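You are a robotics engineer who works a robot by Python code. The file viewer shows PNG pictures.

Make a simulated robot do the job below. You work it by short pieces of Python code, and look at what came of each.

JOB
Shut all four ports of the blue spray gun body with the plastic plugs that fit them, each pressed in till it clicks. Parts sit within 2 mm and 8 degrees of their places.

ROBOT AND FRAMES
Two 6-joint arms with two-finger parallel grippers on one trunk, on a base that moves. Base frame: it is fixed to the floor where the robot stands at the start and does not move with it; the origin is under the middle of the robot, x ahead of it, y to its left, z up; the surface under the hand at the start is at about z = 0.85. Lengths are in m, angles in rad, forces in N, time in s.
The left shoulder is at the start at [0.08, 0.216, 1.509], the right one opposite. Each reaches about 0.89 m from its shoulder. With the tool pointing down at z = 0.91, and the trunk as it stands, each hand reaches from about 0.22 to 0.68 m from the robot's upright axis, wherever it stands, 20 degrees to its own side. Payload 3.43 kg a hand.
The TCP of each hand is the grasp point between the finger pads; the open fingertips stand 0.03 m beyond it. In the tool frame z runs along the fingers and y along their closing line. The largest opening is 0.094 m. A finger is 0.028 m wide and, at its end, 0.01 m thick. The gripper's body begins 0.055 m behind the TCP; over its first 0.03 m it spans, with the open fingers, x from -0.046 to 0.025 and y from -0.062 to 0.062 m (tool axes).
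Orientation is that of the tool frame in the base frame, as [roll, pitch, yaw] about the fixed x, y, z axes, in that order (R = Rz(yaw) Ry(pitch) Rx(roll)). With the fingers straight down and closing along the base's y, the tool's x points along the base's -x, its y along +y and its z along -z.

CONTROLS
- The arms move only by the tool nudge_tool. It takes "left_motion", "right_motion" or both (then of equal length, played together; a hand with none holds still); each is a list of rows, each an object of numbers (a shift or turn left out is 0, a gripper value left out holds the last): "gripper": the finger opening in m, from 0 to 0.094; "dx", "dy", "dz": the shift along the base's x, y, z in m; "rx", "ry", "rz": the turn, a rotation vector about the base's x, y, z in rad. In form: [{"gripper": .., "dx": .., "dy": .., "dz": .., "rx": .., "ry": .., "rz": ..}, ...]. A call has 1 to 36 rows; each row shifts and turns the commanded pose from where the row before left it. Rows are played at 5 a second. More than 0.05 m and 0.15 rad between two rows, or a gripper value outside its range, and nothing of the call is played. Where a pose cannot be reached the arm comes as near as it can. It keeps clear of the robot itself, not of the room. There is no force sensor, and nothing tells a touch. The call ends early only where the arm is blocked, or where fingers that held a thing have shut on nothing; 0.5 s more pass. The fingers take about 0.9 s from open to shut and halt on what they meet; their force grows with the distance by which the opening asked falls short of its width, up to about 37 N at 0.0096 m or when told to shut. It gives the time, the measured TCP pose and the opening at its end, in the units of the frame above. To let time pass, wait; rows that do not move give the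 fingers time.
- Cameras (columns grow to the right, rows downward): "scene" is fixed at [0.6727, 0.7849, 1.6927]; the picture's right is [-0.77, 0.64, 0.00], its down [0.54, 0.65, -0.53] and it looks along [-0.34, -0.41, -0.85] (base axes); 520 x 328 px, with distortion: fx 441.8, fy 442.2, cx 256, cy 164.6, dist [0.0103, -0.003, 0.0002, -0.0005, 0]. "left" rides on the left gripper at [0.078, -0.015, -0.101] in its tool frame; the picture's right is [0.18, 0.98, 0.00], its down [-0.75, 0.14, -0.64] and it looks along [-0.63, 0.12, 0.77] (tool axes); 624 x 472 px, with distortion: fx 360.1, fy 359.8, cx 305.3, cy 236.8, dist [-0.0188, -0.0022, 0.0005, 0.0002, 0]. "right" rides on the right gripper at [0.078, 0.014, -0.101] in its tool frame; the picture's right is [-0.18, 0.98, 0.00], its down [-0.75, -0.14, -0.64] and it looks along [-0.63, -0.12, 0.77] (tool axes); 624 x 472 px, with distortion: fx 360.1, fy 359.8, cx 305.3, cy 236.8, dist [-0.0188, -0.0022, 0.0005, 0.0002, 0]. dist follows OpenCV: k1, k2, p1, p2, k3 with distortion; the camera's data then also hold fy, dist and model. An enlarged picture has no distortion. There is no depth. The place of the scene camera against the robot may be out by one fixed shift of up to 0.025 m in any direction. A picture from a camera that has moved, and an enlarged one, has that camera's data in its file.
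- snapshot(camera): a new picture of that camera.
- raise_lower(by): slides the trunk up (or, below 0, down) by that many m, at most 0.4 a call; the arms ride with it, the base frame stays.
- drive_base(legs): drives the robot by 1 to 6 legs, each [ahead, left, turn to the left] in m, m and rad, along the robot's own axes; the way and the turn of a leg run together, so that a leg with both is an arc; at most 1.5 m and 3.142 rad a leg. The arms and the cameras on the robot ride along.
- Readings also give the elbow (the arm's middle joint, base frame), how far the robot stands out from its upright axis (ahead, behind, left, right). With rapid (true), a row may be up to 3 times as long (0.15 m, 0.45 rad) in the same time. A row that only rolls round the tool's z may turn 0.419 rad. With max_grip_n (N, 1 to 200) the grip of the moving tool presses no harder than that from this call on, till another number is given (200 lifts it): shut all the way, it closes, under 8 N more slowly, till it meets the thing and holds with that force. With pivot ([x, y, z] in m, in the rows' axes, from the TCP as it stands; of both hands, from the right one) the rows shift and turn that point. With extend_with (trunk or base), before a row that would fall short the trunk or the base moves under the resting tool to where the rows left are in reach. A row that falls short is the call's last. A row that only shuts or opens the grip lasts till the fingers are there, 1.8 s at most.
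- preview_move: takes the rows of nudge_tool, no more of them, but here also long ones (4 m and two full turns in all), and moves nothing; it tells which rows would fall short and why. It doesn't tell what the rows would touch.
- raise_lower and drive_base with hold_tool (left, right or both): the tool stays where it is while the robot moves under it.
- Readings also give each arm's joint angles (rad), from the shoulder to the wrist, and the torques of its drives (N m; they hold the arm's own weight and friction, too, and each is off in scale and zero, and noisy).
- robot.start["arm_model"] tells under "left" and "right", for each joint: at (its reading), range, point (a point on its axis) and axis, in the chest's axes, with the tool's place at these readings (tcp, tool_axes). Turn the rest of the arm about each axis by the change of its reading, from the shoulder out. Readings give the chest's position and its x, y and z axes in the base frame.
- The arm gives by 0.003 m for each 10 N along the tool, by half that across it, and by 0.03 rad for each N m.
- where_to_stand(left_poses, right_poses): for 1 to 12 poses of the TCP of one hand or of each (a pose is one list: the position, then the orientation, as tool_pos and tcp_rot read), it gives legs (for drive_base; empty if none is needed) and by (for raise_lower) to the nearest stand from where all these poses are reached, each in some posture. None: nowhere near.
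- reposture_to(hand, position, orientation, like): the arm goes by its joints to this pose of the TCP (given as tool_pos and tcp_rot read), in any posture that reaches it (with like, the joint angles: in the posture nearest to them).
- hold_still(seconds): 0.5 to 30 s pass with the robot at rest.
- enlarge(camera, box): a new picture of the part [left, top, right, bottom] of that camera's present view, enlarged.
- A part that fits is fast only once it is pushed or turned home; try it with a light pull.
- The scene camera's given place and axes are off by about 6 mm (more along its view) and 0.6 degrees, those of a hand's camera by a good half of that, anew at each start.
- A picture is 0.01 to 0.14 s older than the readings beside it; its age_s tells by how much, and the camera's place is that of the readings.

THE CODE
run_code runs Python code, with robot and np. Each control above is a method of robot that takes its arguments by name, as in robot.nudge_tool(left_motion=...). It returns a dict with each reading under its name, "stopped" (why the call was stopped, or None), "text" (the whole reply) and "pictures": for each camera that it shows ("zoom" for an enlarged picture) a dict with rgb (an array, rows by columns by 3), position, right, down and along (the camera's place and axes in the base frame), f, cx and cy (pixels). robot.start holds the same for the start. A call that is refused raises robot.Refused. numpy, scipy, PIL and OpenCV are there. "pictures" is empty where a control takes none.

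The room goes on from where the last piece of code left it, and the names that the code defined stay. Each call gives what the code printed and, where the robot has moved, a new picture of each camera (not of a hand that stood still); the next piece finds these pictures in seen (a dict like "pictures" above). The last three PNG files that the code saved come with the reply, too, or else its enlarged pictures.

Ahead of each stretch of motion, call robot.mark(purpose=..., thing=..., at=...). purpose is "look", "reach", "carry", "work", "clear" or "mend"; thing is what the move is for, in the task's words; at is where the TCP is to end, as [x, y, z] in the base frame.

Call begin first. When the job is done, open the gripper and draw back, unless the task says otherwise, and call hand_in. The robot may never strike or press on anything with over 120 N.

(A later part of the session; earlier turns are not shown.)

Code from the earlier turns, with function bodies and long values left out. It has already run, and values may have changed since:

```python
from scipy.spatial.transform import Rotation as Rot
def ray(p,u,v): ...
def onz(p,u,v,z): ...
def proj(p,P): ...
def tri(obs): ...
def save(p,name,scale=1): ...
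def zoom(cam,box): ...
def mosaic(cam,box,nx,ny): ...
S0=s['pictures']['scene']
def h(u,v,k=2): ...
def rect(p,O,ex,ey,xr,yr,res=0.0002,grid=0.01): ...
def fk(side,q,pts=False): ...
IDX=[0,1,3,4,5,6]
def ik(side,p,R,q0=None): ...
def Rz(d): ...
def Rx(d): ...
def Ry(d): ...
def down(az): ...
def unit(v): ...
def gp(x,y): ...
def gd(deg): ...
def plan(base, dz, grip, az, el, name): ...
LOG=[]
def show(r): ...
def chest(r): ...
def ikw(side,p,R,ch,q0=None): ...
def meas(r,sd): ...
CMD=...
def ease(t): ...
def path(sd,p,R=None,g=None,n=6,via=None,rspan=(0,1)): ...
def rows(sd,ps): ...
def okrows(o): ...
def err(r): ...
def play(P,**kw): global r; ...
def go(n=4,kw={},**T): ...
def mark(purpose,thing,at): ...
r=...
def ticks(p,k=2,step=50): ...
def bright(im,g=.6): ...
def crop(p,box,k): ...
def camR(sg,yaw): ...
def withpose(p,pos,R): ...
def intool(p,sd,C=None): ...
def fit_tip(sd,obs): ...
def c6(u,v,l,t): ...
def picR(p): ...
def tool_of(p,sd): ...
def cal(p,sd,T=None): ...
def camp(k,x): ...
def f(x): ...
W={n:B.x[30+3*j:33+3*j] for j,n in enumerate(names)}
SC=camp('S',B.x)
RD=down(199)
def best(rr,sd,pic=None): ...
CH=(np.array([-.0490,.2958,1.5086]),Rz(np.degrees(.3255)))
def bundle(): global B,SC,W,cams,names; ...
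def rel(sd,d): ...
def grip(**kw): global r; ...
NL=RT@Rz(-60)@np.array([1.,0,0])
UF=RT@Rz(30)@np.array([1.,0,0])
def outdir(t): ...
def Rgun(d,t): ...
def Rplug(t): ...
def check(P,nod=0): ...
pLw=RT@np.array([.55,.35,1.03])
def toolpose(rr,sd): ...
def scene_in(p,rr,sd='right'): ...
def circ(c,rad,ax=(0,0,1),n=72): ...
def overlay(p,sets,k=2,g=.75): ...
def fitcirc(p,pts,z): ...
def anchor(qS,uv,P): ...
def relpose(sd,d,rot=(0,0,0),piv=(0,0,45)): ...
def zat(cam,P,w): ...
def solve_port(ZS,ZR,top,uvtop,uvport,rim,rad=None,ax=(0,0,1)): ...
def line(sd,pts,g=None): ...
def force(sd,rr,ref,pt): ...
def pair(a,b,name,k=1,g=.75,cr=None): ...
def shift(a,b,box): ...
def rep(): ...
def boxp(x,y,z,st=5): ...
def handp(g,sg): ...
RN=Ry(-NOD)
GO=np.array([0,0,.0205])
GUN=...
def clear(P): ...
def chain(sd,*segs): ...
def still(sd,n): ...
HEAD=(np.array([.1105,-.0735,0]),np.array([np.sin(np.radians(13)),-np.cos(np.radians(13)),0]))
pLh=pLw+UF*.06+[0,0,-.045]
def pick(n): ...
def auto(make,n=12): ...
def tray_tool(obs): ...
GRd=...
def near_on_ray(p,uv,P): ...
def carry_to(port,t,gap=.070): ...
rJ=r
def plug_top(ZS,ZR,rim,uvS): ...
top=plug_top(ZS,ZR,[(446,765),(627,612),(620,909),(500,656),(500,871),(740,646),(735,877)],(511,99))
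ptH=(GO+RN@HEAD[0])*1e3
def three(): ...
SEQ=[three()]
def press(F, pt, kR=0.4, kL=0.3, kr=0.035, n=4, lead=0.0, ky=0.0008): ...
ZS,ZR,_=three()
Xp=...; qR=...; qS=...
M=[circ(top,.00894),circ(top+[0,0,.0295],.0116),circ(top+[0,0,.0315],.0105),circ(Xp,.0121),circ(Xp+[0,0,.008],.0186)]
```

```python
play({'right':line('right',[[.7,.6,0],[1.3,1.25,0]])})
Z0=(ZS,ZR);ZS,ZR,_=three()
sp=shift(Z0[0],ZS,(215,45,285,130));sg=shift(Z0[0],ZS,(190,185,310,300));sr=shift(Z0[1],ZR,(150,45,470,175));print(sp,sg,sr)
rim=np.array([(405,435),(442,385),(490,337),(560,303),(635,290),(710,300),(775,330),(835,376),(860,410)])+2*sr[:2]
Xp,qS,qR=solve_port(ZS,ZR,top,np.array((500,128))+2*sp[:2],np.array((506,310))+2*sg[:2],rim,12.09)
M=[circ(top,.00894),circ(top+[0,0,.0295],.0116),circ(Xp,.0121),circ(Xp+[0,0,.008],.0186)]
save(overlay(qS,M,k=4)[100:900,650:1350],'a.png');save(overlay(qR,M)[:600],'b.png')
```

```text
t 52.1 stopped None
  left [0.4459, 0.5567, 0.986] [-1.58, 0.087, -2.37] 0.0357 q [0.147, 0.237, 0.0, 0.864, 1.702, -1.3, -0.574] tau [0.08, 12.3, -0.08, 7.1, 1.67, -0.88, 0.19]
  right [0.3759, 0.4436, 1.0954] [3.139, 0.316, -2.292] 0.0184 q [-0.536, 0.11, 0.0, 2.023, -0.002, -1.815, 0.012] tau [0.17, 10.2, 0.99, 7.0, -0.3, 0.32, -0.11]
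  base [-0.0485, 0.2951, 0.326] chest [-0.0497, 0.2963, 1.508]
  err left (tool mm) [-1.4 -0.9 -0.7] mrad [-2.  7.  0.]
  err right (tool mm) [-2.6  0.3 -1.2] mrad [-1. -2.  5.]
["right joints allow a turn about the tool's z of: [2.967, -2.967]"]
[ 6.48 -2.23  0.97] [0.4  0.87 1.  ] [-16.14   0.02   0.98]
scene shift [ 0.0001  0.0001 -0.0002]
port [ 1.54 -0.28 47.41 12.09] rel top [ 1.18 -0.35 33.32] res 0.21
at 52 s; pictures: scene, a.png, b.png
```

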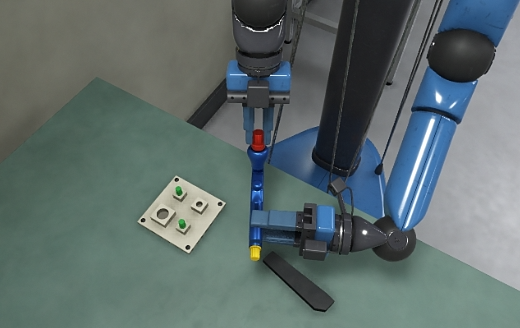

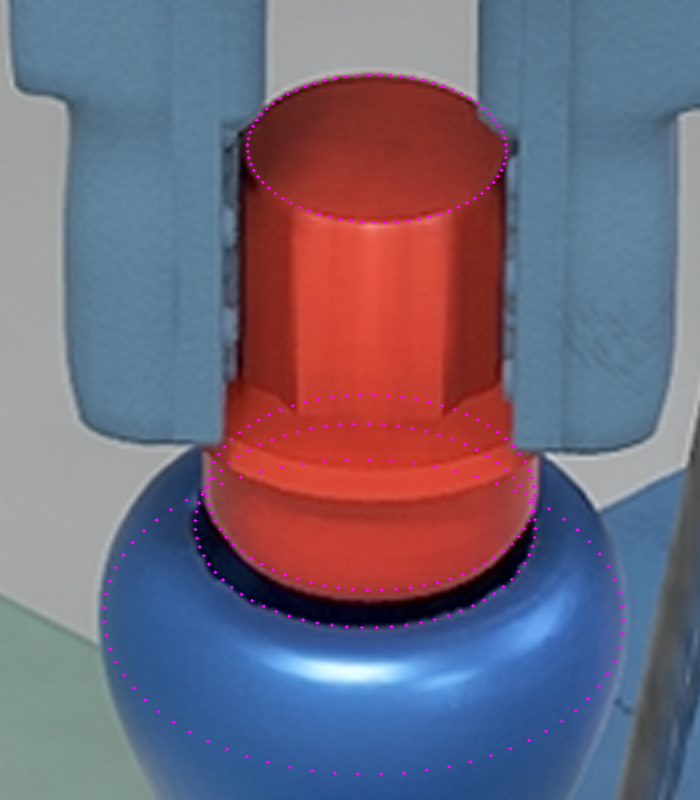

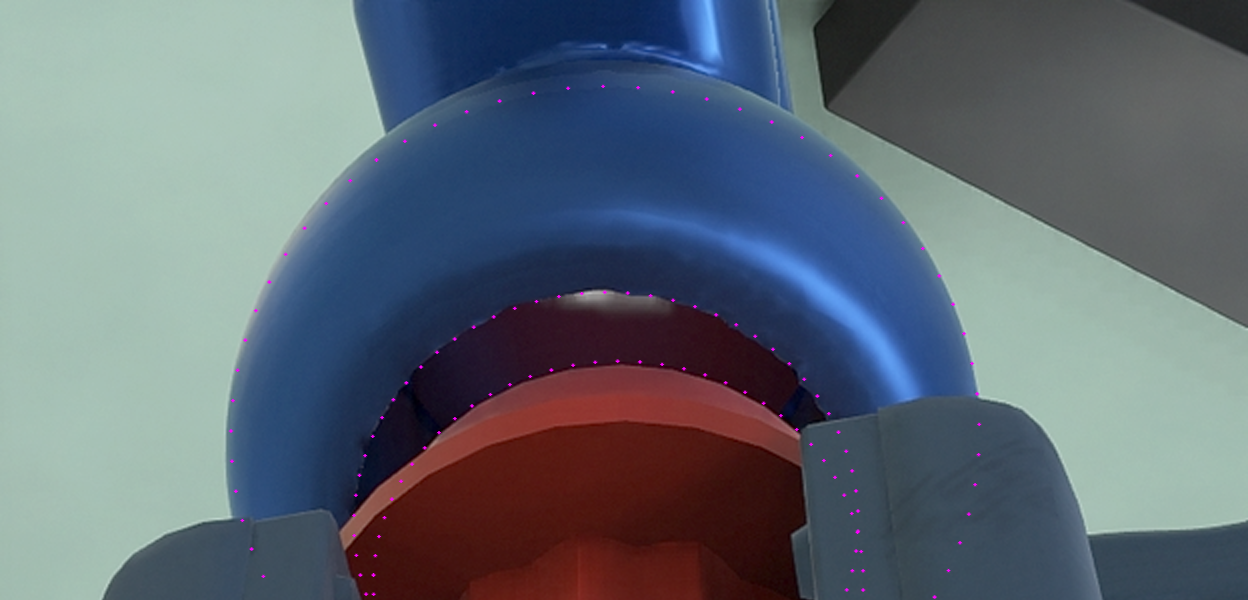

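```python
for rr in LOG:
    if 'cmd' in rr and rr['time']>12:
        q=np.array(rr['right_joint angles']);qc,e=ikw('right',*rr['cmd']['right'],CH,q)
        print(rr['time'],np.degrees(q[IDX]).round(2),np.degrees((q-qc)[IDX]).round(2))
```

```text
13.0 [-16.27  20.11  68.81   0.   -88.69  16.21] [ 0.02  0.2  -0.06  0.01  0.1   0.27]
14.1 [-16.1   20.4   63.6    0.   -83.88  16.1 ] [ 0.08 -0.04  0.16  0.01  0.    0.27]
16.8 [-15.99  19.48  69.39   0.   -88.81  15.99] [ 0.19 -0.09  0.09  0.01  0.07  0.16]
18.0 [-15.99  19.48  69.39   0.   -88.81  15.99] [ 0.19 -0.09  0.09  0.01  0.07  0.16]
23.8 [-30.83   5.1  121.98  -0.17 -96.89   0.57] [ 0.15 -0.13  0.2   0.14  0.14  0.07]
26.0 [-29.79   5.21 116.08   1.49 -91.1    0.  ] [-0.01 -0.15  0.31  0.01  0.06  0.46]
28.3 [-29.51   5.5  113.22   1.78 -88.52  -0.29] [ 0.17 -0.16  0.79  0.24 -0.42  0.34]
29.3 [-29.51   5.61 112.7    1.78 -88.29  -0.29] [ 0.19 -0.17  1.26  0.25 -1.05  0.35]
30.9 [-29.51   5.39 114.08   1.72 -89.32  -0.29] [ 0.14 -0.11  0.23  0.17  0.04  0.34]
34.1 [-29.51   5.79 112.3    1.89 -88.12  -0.4 ] [ 0.2  -0.07  1.4   0.37 -1.34  0.24]
34.8 [-29.62   5.67 112.01   1.78 -87.72  -0.4 ] [ 0.1  -0.27  1.71  0.26 -1.46  0.24]
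35.3 [-29.62   5.79 111.73   1.89 -87.32  -0.4 ] [ 0.11 -0.24  2.03  0.38 -1.57  0.24]
36.9 [-29.62   5.39 113.62   1.49 -88.58  -0.17] [ 0.04 -0.15  0.12 -0.05  0.48  0.45]
37.5 [-29.62   5.33 113.79   1.49 -88.81  -0.17] [ 0.03 -0.16 -0.09 -0.06  0.59  0.45]
42.5 [ -8.88  28.3   55.52   0.17 -83.71   8.71] [ 0.22 -0.28  0.65  0.18 -0.25 -0.04]
43.6 [ -9.11  30.42  47.1    0.17 -77.41   8.88] [ 0.08 -0.28  0.71  0.18 -0.31  0.03]
48.1 [ -30.6     6.59  119.69    0.   -108.12    0.57] [-0.06 -0.1   0.42  0.06 -0.15  0.41]
50.4 [ -30.42    6.19  114.99   -0.17 -103.08    0.4 ] [ 0.02 -0.05  0.76 -0.14 -0.59  0.32]
51.3 [ -30.42    6.3   115.79    0.   -103.88    0.4 ] [ 0.13 -0.07  0.33  0.07 -0.03  0.22]
52.1 [ -30.71    6.3   115.91   -0.11 -103.99    0.69] [ 0.04  0.13  0.26  0.02 -0.17  0.34]
at 52 s; pictures: none, as the robot has not moved
```

```python
def track():
    global ZS,ZR,Xp
    ZS,ZR,ZLx=three()
    sp=shift(Z0[0],ZS,(215,45,285,130));sg=shift(Z0[0],ZS,(190,195,310,300));sr=shift(Z0[1],ZR,(150,45,470,140));print(sp,sg,sr)
    rim=np.array([(405,435),(442,385),(490,337),(560,303),(635,290),(710,300),(775,330),(835,376),(860,410)])+2*sr[:2]
    Xp,qS,qR=solve_port(ZS,ZR,top,np.array((500,128))+2*sp[:2],np.array((506,310))+2*sg[:2],rim,12.09)
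    M=[circ(top,.00894),circ(top+[0,0,.019],.015),circ(Xp,.0121),circ(Xp+[0,0,.008],.0186)]
    save(overlay(qS,M,k=4)[100:1000,650:1350],'a.png');save(overlay(qR,M),'b.png');save(bright(ZLx['rgb']),'c.png');SEQ.append((ZS,ZR,ZLx))
mark('work','press the red plug into the head port',rel('right',[.5,-.1,21]))
play({'right':line('right',[[.5,-.1,.5],[.5,-.1,1.5],[.5,-.1,3],[.5,-.1,4.5]])});force('left',r,rJ,ptH);track()
```

```text
t 53.3 stopped None
  left [0.4459, 0.5567, 0.986] [-1.58, 0.087, -2.37] 0.0357 q [0.147, 0.236, 0.0, 0.864, 1.702, -1.3, -0.574] tau [0.34, 12.55, 0.03, 7.12, 1.74, -0.93, 0.24]
  right [0.3749, 0.4438, 1.0895] [3.139, 0.316, -2.292] 0.0184 q [-0.534, 0.105, 0.0, 2.011, 0.0, -1.799, 0.01] tau [-0.07, 10.53, 1.09, 6.81, -0.36, 0.3, -0.09]
  base [-0.0485, 0.2951, 0.326] chest [-0.0496, 0.2964, 1.508]
  err left (tool mm) [-1.4 -0.9 -0.7] mrad [-2.  7.  0.]
  err right (tool mm) [-0.8  1.3 -0.2] mrad [-1. -2.  5.]
["right joints allow a turn about the tool's z of: [2.967, -2.967]"]
force on left in right tool axes [ 0.5 -0.6 -0.3]
[ 4.15 10.24  0.98] [0.38 1.1  1.  ] [-8.17 28.09  0.96]
scene shift [ 0.0001  0.0003 -0.0002]
port [ 0.73  0.28 42.77 12.09] rel top [ 0.37  0.21 28.68] res 0.28
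at 53 s; pictures: scene, right, a.png, b.png, c.png
```

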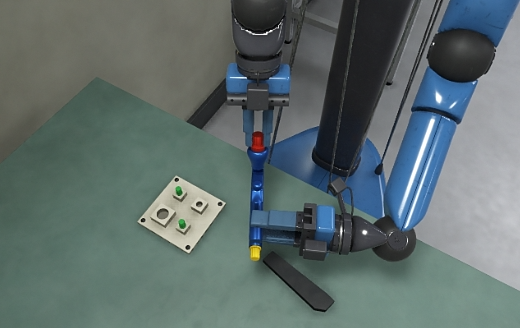

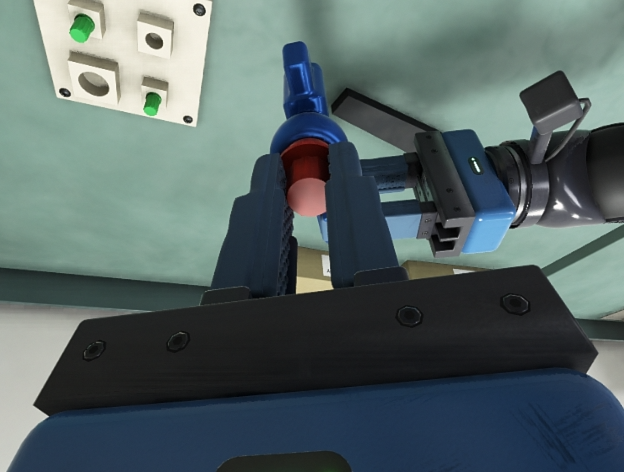

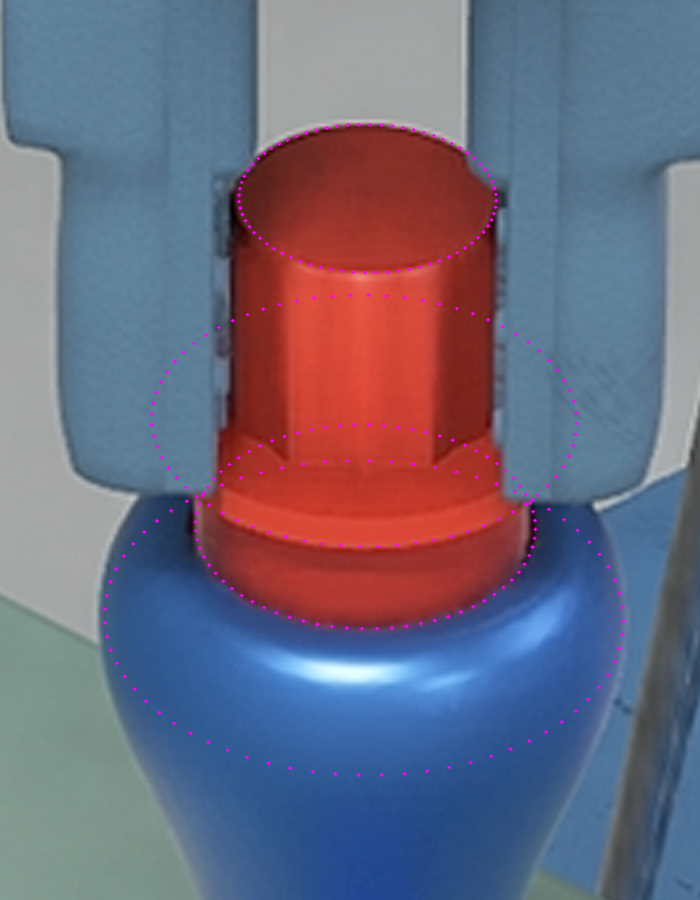

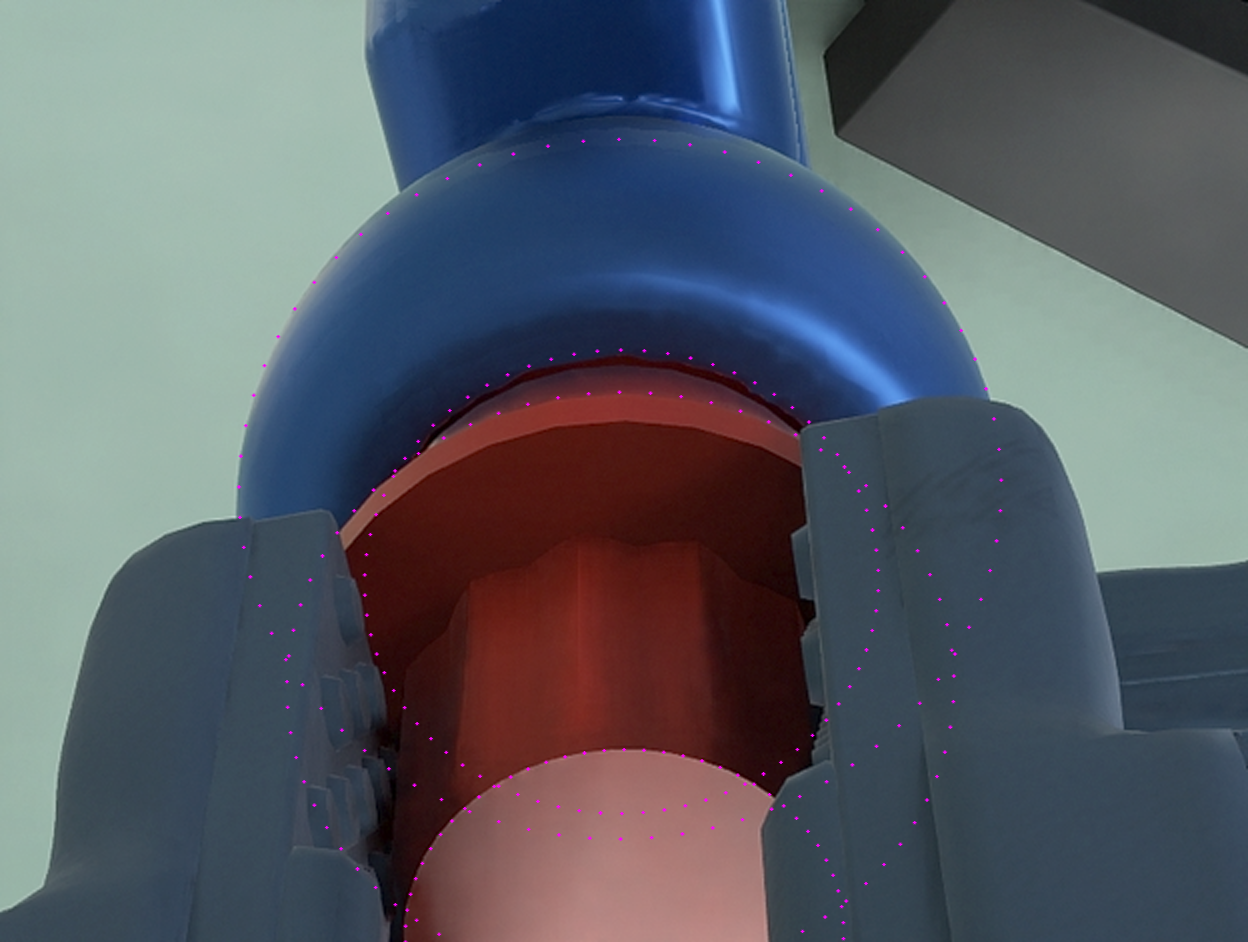

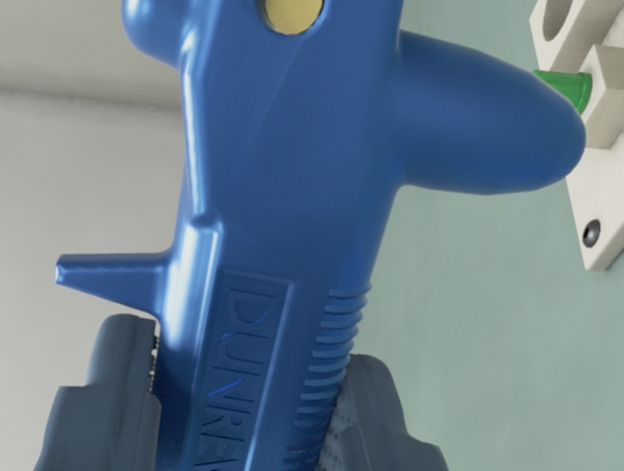

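```python
ref=r;L_ref=SEQ[-1][2];neutralL=[CMD['left'][0].copy(),CMD['left'][1].copy()]
press(13,ptH,lead=9.6,kL=.25,kr=.028,n=5);force('left',r,ref,ptH);track();print('gun in L',shift(L_ref,SEQ[-1][2],(120,0,400,60)),shift(L_ref,SEQ[-1][2],(160,190,380,330)))
```

```text
t 55.3 stopped None
  left [0.4454, 0.5566, 0.9846] [-1.581, 0.081, -2.365] 0.0357 q [0.147, 0.236, 0.0, 0.866, 1.702, -1.295, -0.569] tau [-2.51, 14.4, -0.24, 9.59, 3.78, -3.88, 1.05]
  right [0.3783, 0.4457, 1.0809] [3.136, 0.321, -2.295] 0.0184 q [-0.531, 0.099, 0.0, 1.984, 0.003, -1.763, 0.007] tau [-0.45, 8.47, 1.15, 2.83, -0.73, 0.56, -0.13]
  base [-0.0485, 0.2951, 0.326] chest [-0.0496, 0.2964, 1.508]
  err left (tool mm) [-1.7  3.6 -1.1] mrad [-16.  -1.  27.]
  err right (tool mm) [-1.6 -0.1 -5.7] mrad [-3. -7.  8.]
["left joints allow a turn about the tool's z of: [2.443, -3.491]", "right joints allow a turn about the tool's z of: [2.967, -2.967]"]
force on left in right tool axes [-3.6  0.  14.4]
[ 1.6  39.55  0.95] [-1.14  4.63  0.99] [-10.88  65.66   0.9 ]
scene shift [ 0.0002  0.0002 -0.0003]
port [ 1.08  0.25 34.23 12.08] rel top [ 0.72  0.17 20.14] res 0.44
gun in L [2.54 0.   0.99] [ 1.19 -0.18  1.  ]
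at 55 s; pictures: scene, right, a.png, b.png, c.png
```

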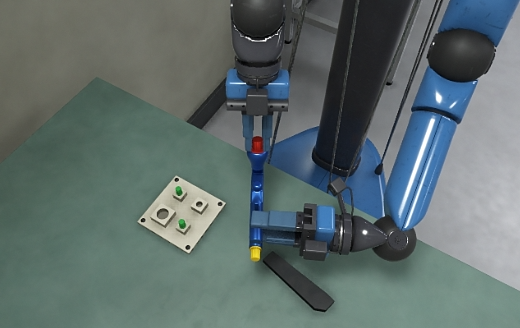

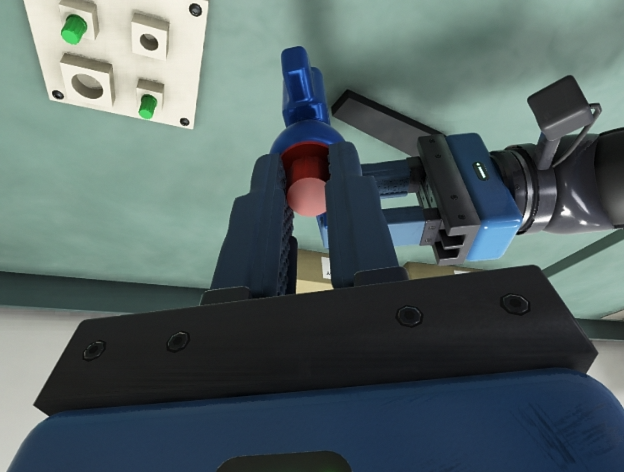

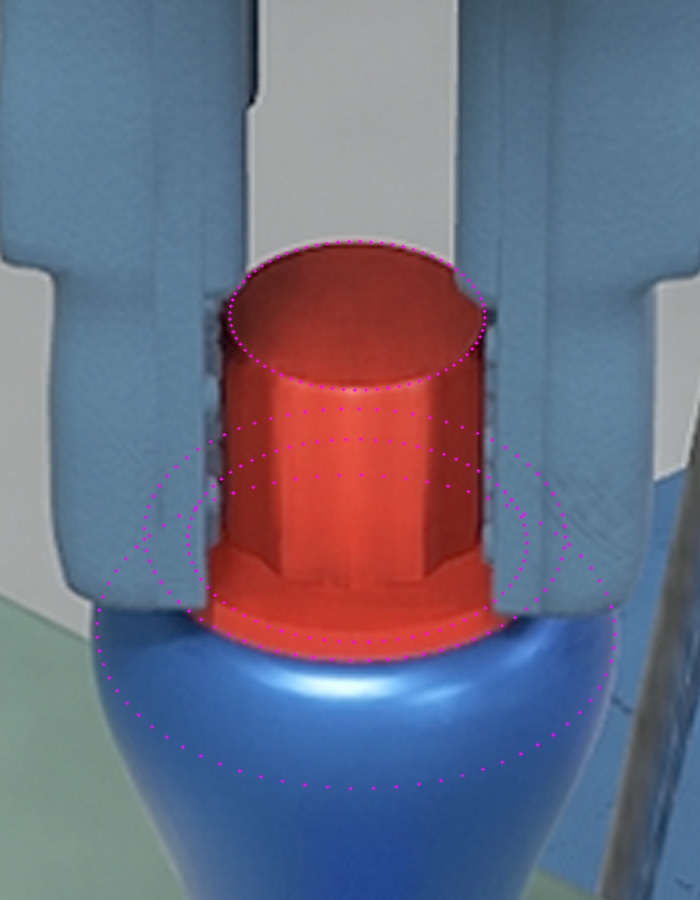

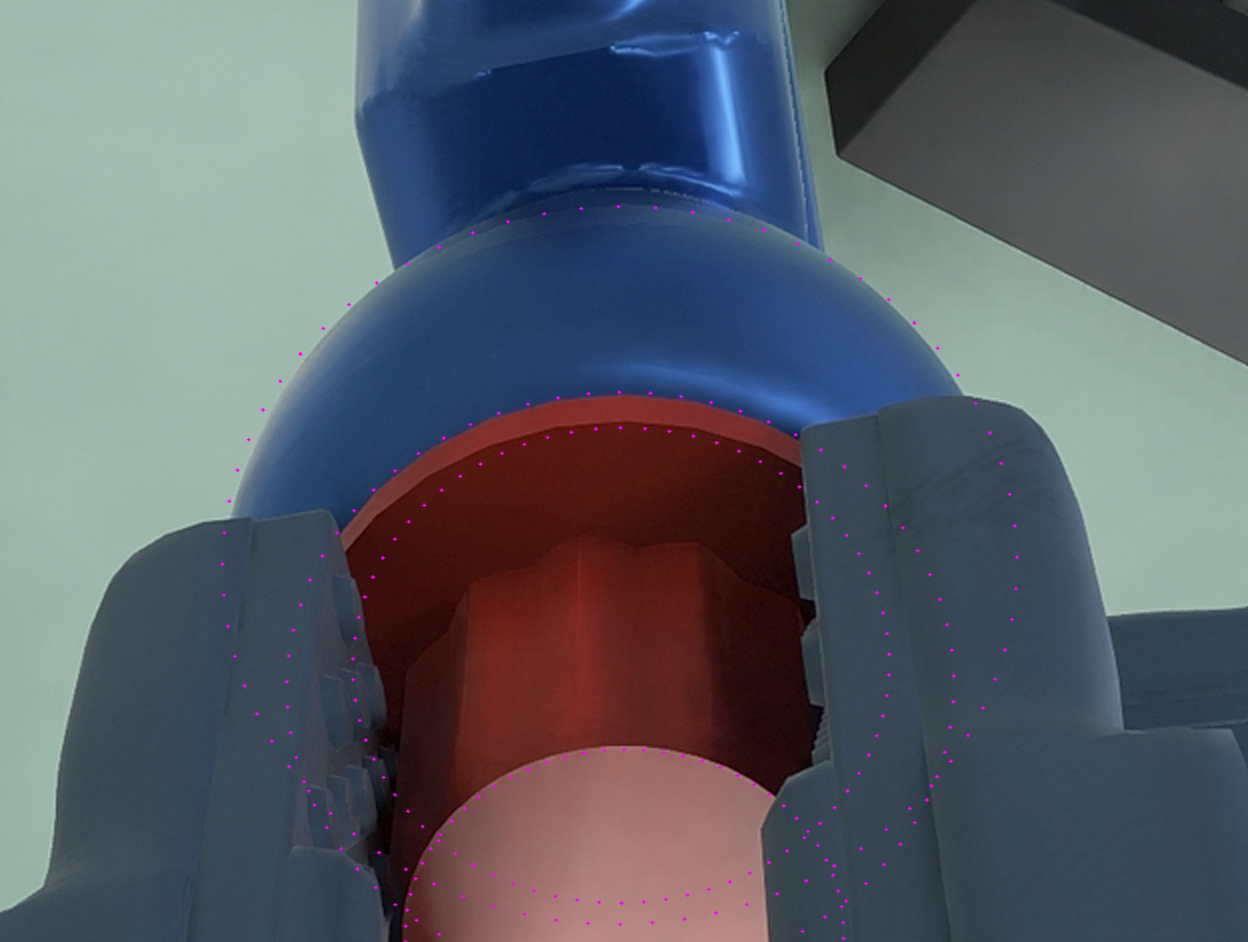

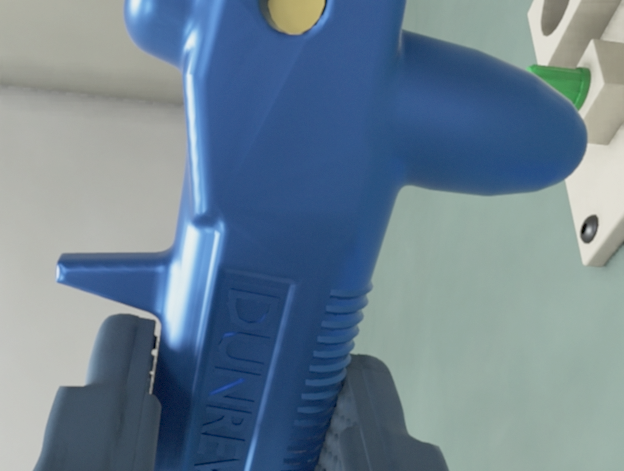

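```python
Ftot=13
for dF in (4,4):
    press(dF,ptH,kL=.25,kr=.028,n=2);Ftot+=dF;force('left',r,ref,ptH)
    if r['left_gripper_width']>.0365:break
track();print('gun in L',shift(L_ref,SEQ[-1][2],(120,0,400,60)),shift(L_ref,SEQ[-1][2],(160,190,380,330)))
```

```text
t 56.1 stopped None
  left [0.4452, 0.5575, 0.9862] [-1.583, 0.078, -2.363] 0.0357 q [0.148, 0.23, 0.0, 0.873, 1.702, -1.293, -0.564] tau [-3.7, 13.4, -0.13, 10.39, 4.11, -4.46, 1.34]
  right [0.3773, 0.4459, 1.0801] [3.135, 0.322, -2.292] 0.0184 q [-0.532, 0.099, 0.0, 1.984, 0.003, -1.763, 0.009] tau [0.0, 7.47, 1.44, 1.17, -0.39, 1.02, -0.14]
  base [-0.0485, 0.2951, 0.326] chest [-0.0496, 0.2965, 1.508]
  err left (tool mm) [-2.6  2.9 -1.9] mrad [-22.  -4.  34.]
  err right (tool mm) [-0.9  0.8 -6.7] mrad [-5. -8.  5.]
["left joints allow a turn about the tool's z of: [2.443, -3.491]", "right joints allow a turn about the tool's z of: [2.967, -2.967]"]
force on left in right tool axes [-5.   1.4 18. ]
t 56.7 stopped None
  left [0.4457, 0.5576, 0.9867] [-1.584, 0.077, -2.36] 0.036 q [0.148, 0.229, 0.0, 0.881, 1.698, -1.288, -0.555] tau [-4.21, 14.63, -0.06, 10.42, 4.56, -5.1, 1.67]
  right [0.3777, 0.4459, 1.08] [3.136, 0.317, -2.294] 0.0184 q [-0.532, 0.101, 0.0, 1.983, 0.002, -1.765, 0.009] tau [-0.24, 7.59, 0.96, 0.5, -0.39, 1.31, -0.03]
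  base [-0.0485, 0.2951, 0.326] chest [-0.0496, 0.2964, 1.508]
  err left (tool mm) [-3.3  3.4 -1.7] mrad [-27.  -7.  42.]
  err right (tool mm) [-1.1  0.5 -8.1] mrad [-3. -3.  7.]
["left joints allow a turn about the tool's z of: [2.443, -3.491]", "right joints allow a turn about the tool's z of: [2.967, -2.967]"]
force on left in right tool axes [-5.4  1.2 21.2]
[ 4.14 40.03  0.96] [1.   5.28 0.99] [-10.1   67.44   0.91]
scene shift [ 0.0002 -0.0003 -0.0003]
port [ 0.93  0.22 34.19 12.09] rel top [ 0.57  0.14 20.1 ] res 0.37
gun in L [8.98 0.   0.98] [ 4.16 -0.9   0.99]
at 57 s; pictures: scene, a.png, b.png, c.png
```

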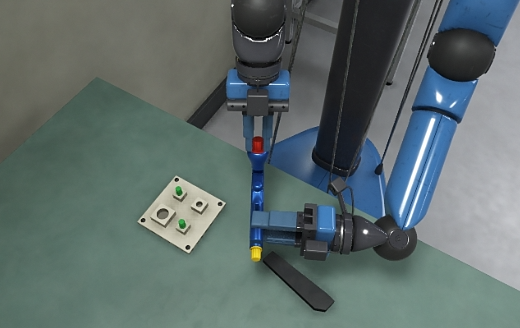

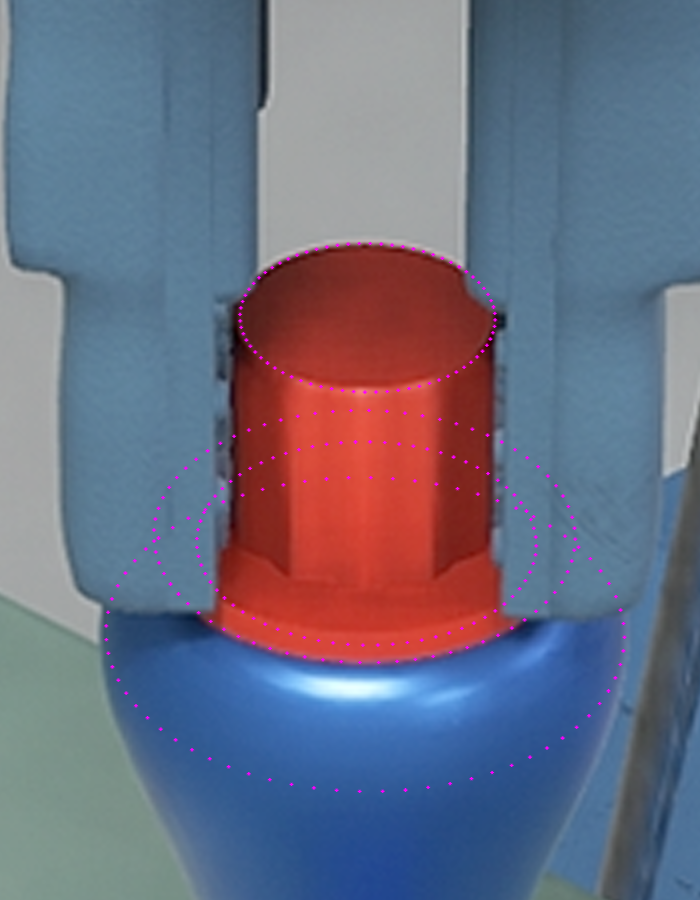

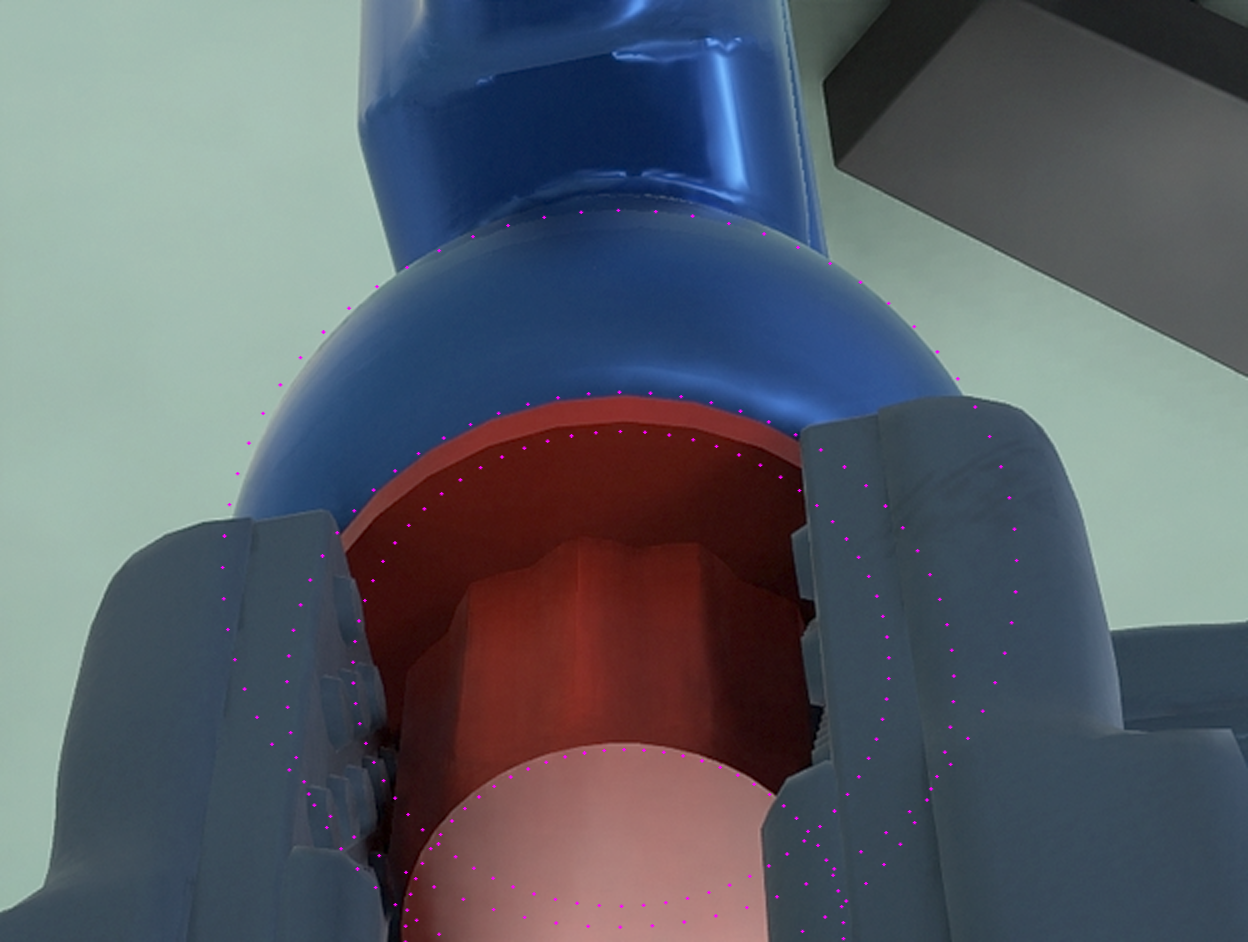

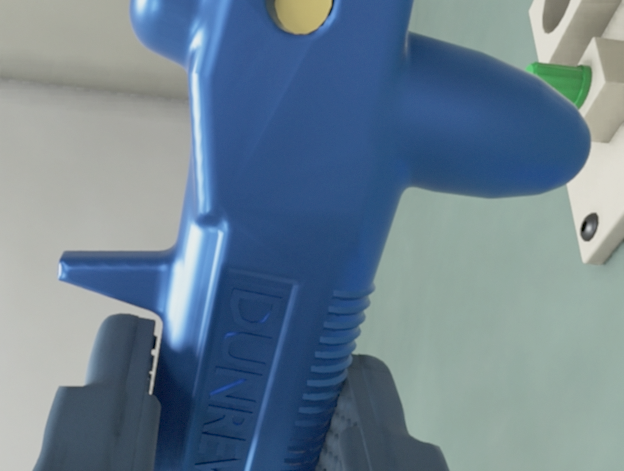

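```python
def unpress(Ftot,pull=4.,n=5):
    goal=rel('right',[0,0,-Ftot*.4])
    Pr=chain('right',lambda:path('right',goal,n=n)[:-1],lambda:[(goal-CMD['right'][1][:,2]*pull*1e-3*f_,CMD['right'][1],None) for f_ in (.2,.6,1)])
    Pl=chain('left',lambda:path('left',neutralL[0],neutralL[1],n=n),lambda:still('left',2))
    return play({'right':Pr,'left':Pl})
pressed=SEQ[-1]
mark('work','light pull on the red plug',rel('right',[0,0,-Ftot*.4-4]))
unpress(Ftot);force('left',r,ref,ptH);track();print('gun in L',shift(L_ref,SEQ[-1][2],(120,0,400,60)),'gun in R',shift(pressed[1],SEQ[-1][1],(170,60,450,190)))
```

```text
t 58.6 stopped None
  left [0.4464, 0.5565, 0.986] [-1.578, 0.084, -2.375] 0.0357 q [0.147, 0.239, 0.0, 0.862, 1.702, -1.304, -0.569] tau [1.87, 13.79, -0.07, 6.63, 1.42, 0.43, 0.06]
  right [0.3774, 0.445, 1.0827] [3.141, 0.318, -2.295] 0.0184 q [-0.536, 0.101, 0.0, 1.988, -0.005, -1.772, 0.014] tau [-0.2, 10.83, 1.81, 8.28, -0.02, -0.6, -0.22]
  base [-0.0485, 0.2951, 0.326] chest [-0.0496, 0.2963, 1.508]
  err left (tool mm) [-1.6 -0.9 -0.2] mrad [ 0. 12. -3.]
  err right (tool mm) [-1.1  0.2  1.5] mrad [ 2. -4.  8.]
["left joints allow a turn about the tool's z of: [2.443, -3.491]", "right joints allow a turn about the tool's z of: [2.967, -2.967]"]
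force on left in right tool axes [ 3.1  0.5 -5. ]
[ 5.37 33.31  0.95] [ 1.07 -1.05  1.  ] [-10.68  67.22   0.9 ]
scene shift [ 0.     -0.0004 -0.0001]
port [ 0.91  0.08 34.3  12.09] rel top [ 0.55  0.   20.22] res 0.34
gun in L [2.23 0.   0.99] gun in R [-0.83 -0.77  0.98]
at 59 s; pictures: scene, a.png, b.png, c.png
```

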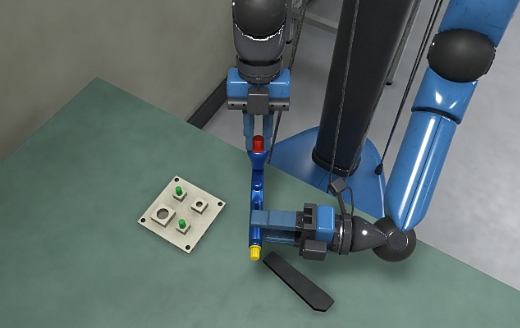

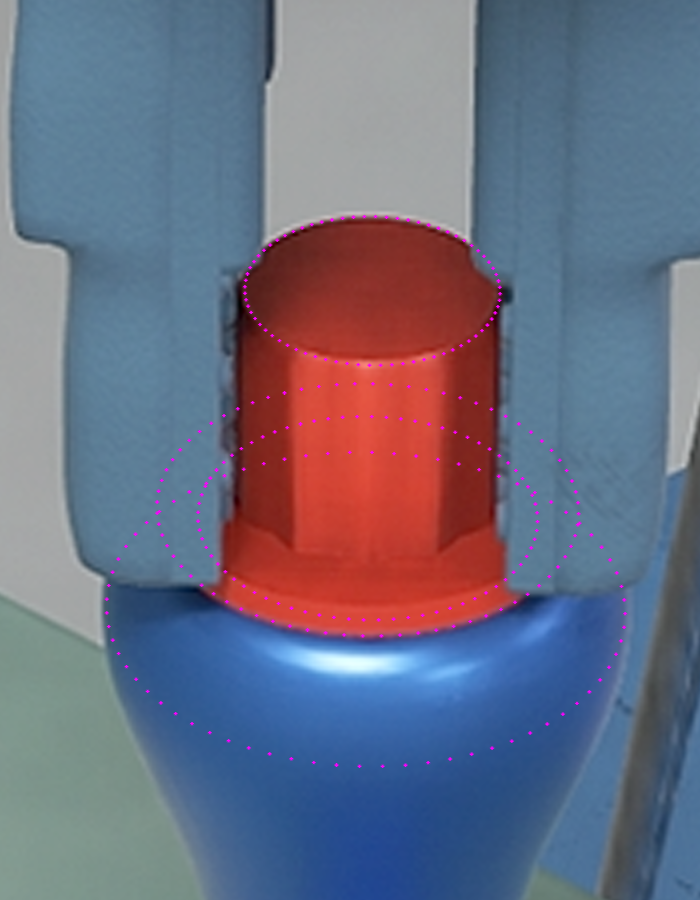

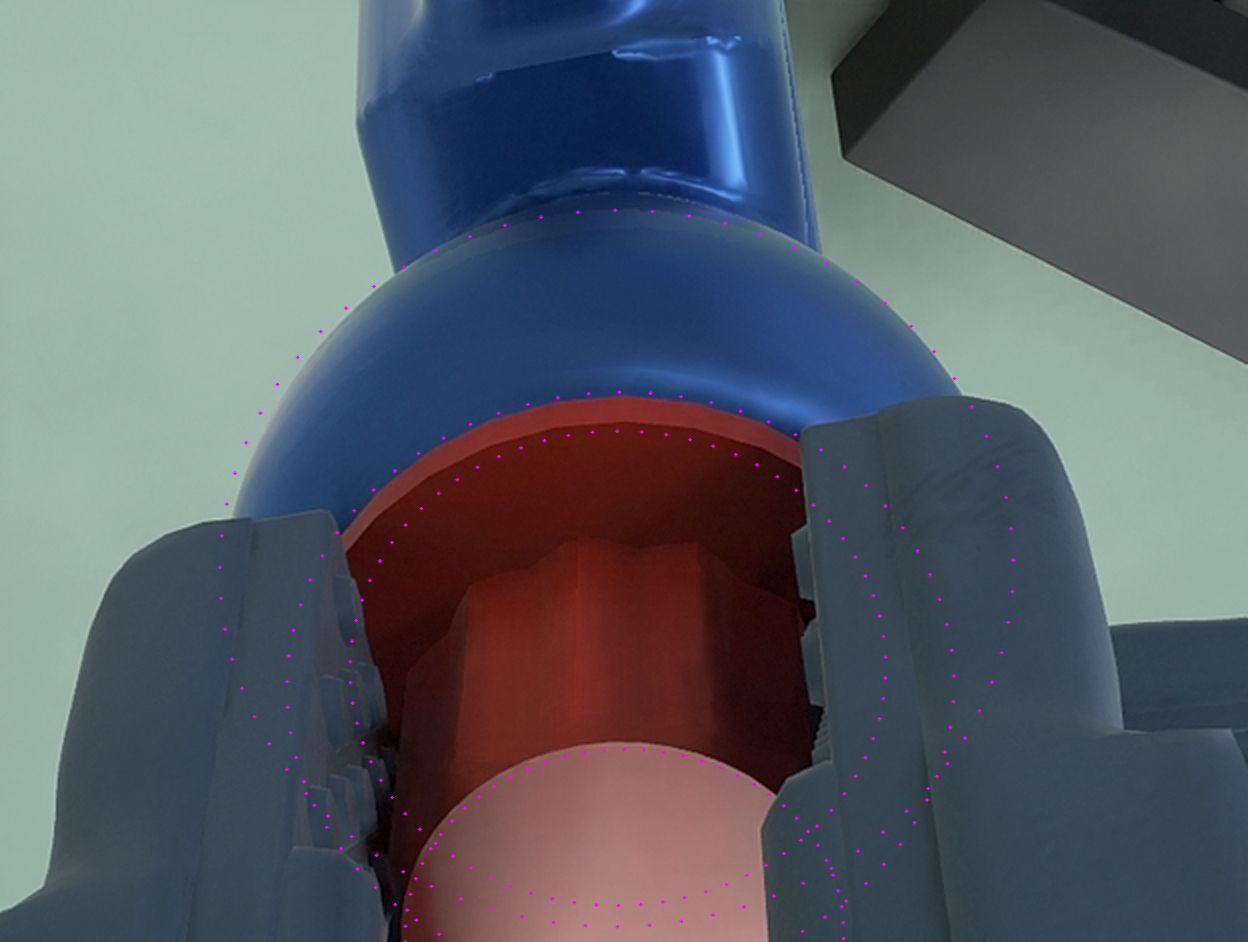

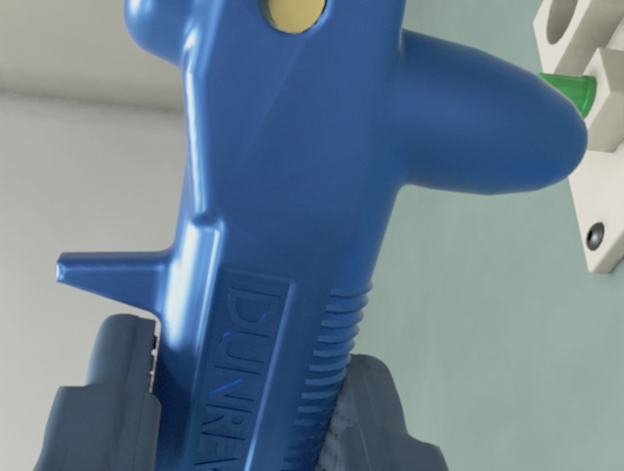

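```python
R1=np.array([.0835,.0185,0]);R2=np.array([.1035,.0135,0])
t_r=25;RLr=Rgun([0,1,0],t_r)@RN.T;pLr=pLw-UF*.02;pLr[2]=.972
port2=pLr+RLr@(GO+RN@R2);print(port2,proj(withpose(S0,*SC),port2),ikw('right',port2+outdir(t_r)*.07,Rplug(t_r),CH))
off=GRd-W['r']-[0,0,.0141];print(off)
P=auto(lambda n:{'right':chain('right',lambda:line('right',[[0,0,-5],[0,0,-16],[0,-3,-28]]),lambda:path('right',pick('g2')+[0,0,.024],RD,g=.028,n=n,rspan=(.25,1),via=[rel('right',[0,-110,-10]),pick('g2')+[0,0,.14]])[1:]),
   'left':chain('left',lambda:still('left',2),lambda:path('left',pLr,RLr,n=n,rspan=(.1,1),via=[pLh-[0,0,.015]]))})
print(check(P));GUN=np.vstack([GUN,boxp((102,126),(-94,-74),(-10,10))]);GUNT=GO+GUN@RN.T;CMD['right'][2]=.036;clear(P)
```

```text
[0.4671 0.5491 1.0286] [[257.0736 220.3113]] (array([-0.5366,  0.3237,  0.    ,  1.684 , -0.003 , -1.5715,  0.0063]), np.float64(8.936307704938288e-09))
[-0.0005  0.     -0.0011]
n 27
right min [-0.54  0.11  0.    0.87 -0.   -1.87 -0.12] max [-0.25  0.55  0.    2.07  0.05 -1.42  0.25] end [-0.25  0.55  0.    0.87 -0.   -1.42  0.25] e 1.201161631994664e-08
left min [ 0.   -0.04  0.    0.76  1.71 -1.32 -0.59] max [ 0.15  0.26  0.    1.13  1.91 -1.07  2.13] end [ 0.   -0.04  0.    1.13  1.91 -1.07  2.13] e 8.024762979699705e-09
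low [0.934 0.934 0.934 0.934 0.934 0.937 0.941 0.946 0.952 0.958 0.954 0.949 0.945 0.942 0.939 0.937 0.936 0.936 0.936 0.938 0.94  0.942 0.945 0.949
 0.952 0.956 0.959 0.951 0.943]
True
dist [ 6.  7. 12. 12. 11.  6.  1.  6. 10. 21. 32. 43. 48. 49. 50. 52. 58. 62. 67. 65. 66. 68. 68. 68. 68. 68. 69. 67. 65.] 
low [0.921 0.921 0.921 0.921 0.921 0.921 0.916 0.911 0.906 0.901 0.897 0.895 0.892 0.89  0.89  0.891 0.894 0.899 0.901 0.895 0.891 0.888 0.887 0.887
 0.888 0.889 0.89  0.891 0.892]
at 59 s; pictures: none, as the robot has not moved
```

```python
def mk(n):
    Pr=chain('right',lambda:line('right',[[0,0,-6],[0,0,-19],[0,-4,-32]]),lambda:path('right',pick('g2')+[0,0,.024],RD,g=.028,n=17,rspan=(.25,1),via=[rel('right',[0,-130,-10]),pick('g2')+[0,0,.14]])[1:])
    Pl=chain('left',lambda:still('left',5),lambda:path('left',pLr,RLr,n=n,via=[pLh-[0,0,.005]]))
    return {'right':Pr+[Pr[-1]]*(len(Pl)-len(Pr)),'left':Pl}
P=auto(mk,20);ok=check(P);clear(P)
```

```text
n 24
right min [-0.54  0.11  0.    0.87 -0.   -1.88 -0.15] max [-0.25  0.55  0.    2.08  0.06 -1.42  0.25] end [-0.25  0.55  0.    0.87 -0.   -1.42  0.25] e 1.4011702277682418e-08
left min [ 0.   -0.04  0.    0.79  1.71 -1.31 -0.58] max [ 0.15  0.25  0.    1.13  1.91 -1.07  2.13] end [ 0.   -0.04  0.    1.13  1.91 -1.07  2.13] e 8.596310954087786e-09
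low [0.934 0.934 0.934 0.934 0.934 0.938 0.942 0.948 0.954 0.962 0.959 0.955 0.952 0.948 0.945 0.943 0.942 0.941 0.941 0.942 0.943 0.945 0.948 0.951
 0.953 0.956 0.959 0.951 0.943]
dist [ 7.  8. 16. 16. 16. 19. 31. 47. 55. 51. 50. 52. 56. 59. 63. 67. 68. 69. 70. 70. 70. 70. 70. 70. 70. 68. 67. 66. 65.] 
low [0.921 0.921 0.921 0.921 0.921 0.923 0.92  0.915 0.91  0.906 0.903 0.9   0.899 0.896 0.896 0.897 0.9   0.904 0.907 0.9   0.895 0.891 0.889 0.889
 0.889 0.89  0.89  0.891 0.892]
at 59 s; pictures: none, as the robot has not moved
```

```python
assert ok
mark('clear','red plug',rel('right',[0,0,-32]));grip(right=.036)
mark('reach','first green plug',pick('g2'));play(P);rK=r
ZRK=zoom('right',[255,100,359,180]);save(bright(ZRK['rgb'],.8),'b.png',2)
ZSK=zoom('scene',[214,185,300,239]);save(bright(ZSK['rgb'],.8),'a.png',2)
```

```text
t 59.6 stopped None
  left [0.4468, 0.5566, 0.9859] [-1.581, 0.088, -2.37] 0.0357 q [0.148, 0.241, 0.0, 0.857, 1.702, -1.3, -0.576] tau [-0.02, 12.19, -0.09, 7.28, 1.7, -0.91, 0.21]
  right [0.3759, 0.4453, 1.0859] [3.141, 0.318, -2.295] 0.0364 q [-0.538, 0.101, 0.0, 1.997, -0.005, -1.78, 0.014] tau [-0.2, 10.32, 1.34, 7.57, -0.36, 0.26, -0.03]
  base [-0.0485, 0.2951, 0.326] chest [-0.0496, 0.2964, 1.508]
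  err left (tool mm) [-2.  -0.7  0. ] mrad [-3.  6.  1.]
  err right (tool mm) [-1.3  1.5 -1.8] mrad [ 2. -4.  8.]
t 65.8 stopped None
  left [0.3937, 0.4967, 0.9723] [1.527, -0.437, 0.952] 0.0357 q [-0.002, -0.04, 0.0, 1.127, 1.922, -1.061, 2.119] tau [-0.47, 8.63, -0.02, 8.05, 1.19, -1.2, -0.3]
  right [0.5382, 0.4057, 0.9299] [3.14, -0.001, -2.815] 0.0285 q [-0.251, 0.545, 0.0, 0.881, 0.002, -1.426, 0.251] tau [0.06, 17.06, 1.49, 6.81, -0.3, -0.15, -0.09]
  base [-0.0485, 0.2951, 0.326] chest [-0.0496, 0.2964, 1.508]
  err left (tool mm) [ 1.8 -0.5 -0.5] mrad [-3. 11.  2.]
  err right (tool mm) [-0.2 -1.  -0.7] mrad [-2.  1.  5.]
["left joints allow a turn about the tool's z of: [5.061, -0.873]", "right joints allow a turn about the tool's z of: [2.618, -3.142]"]
at 66 s; pictures: scene, right, left, b.png, a.png
```

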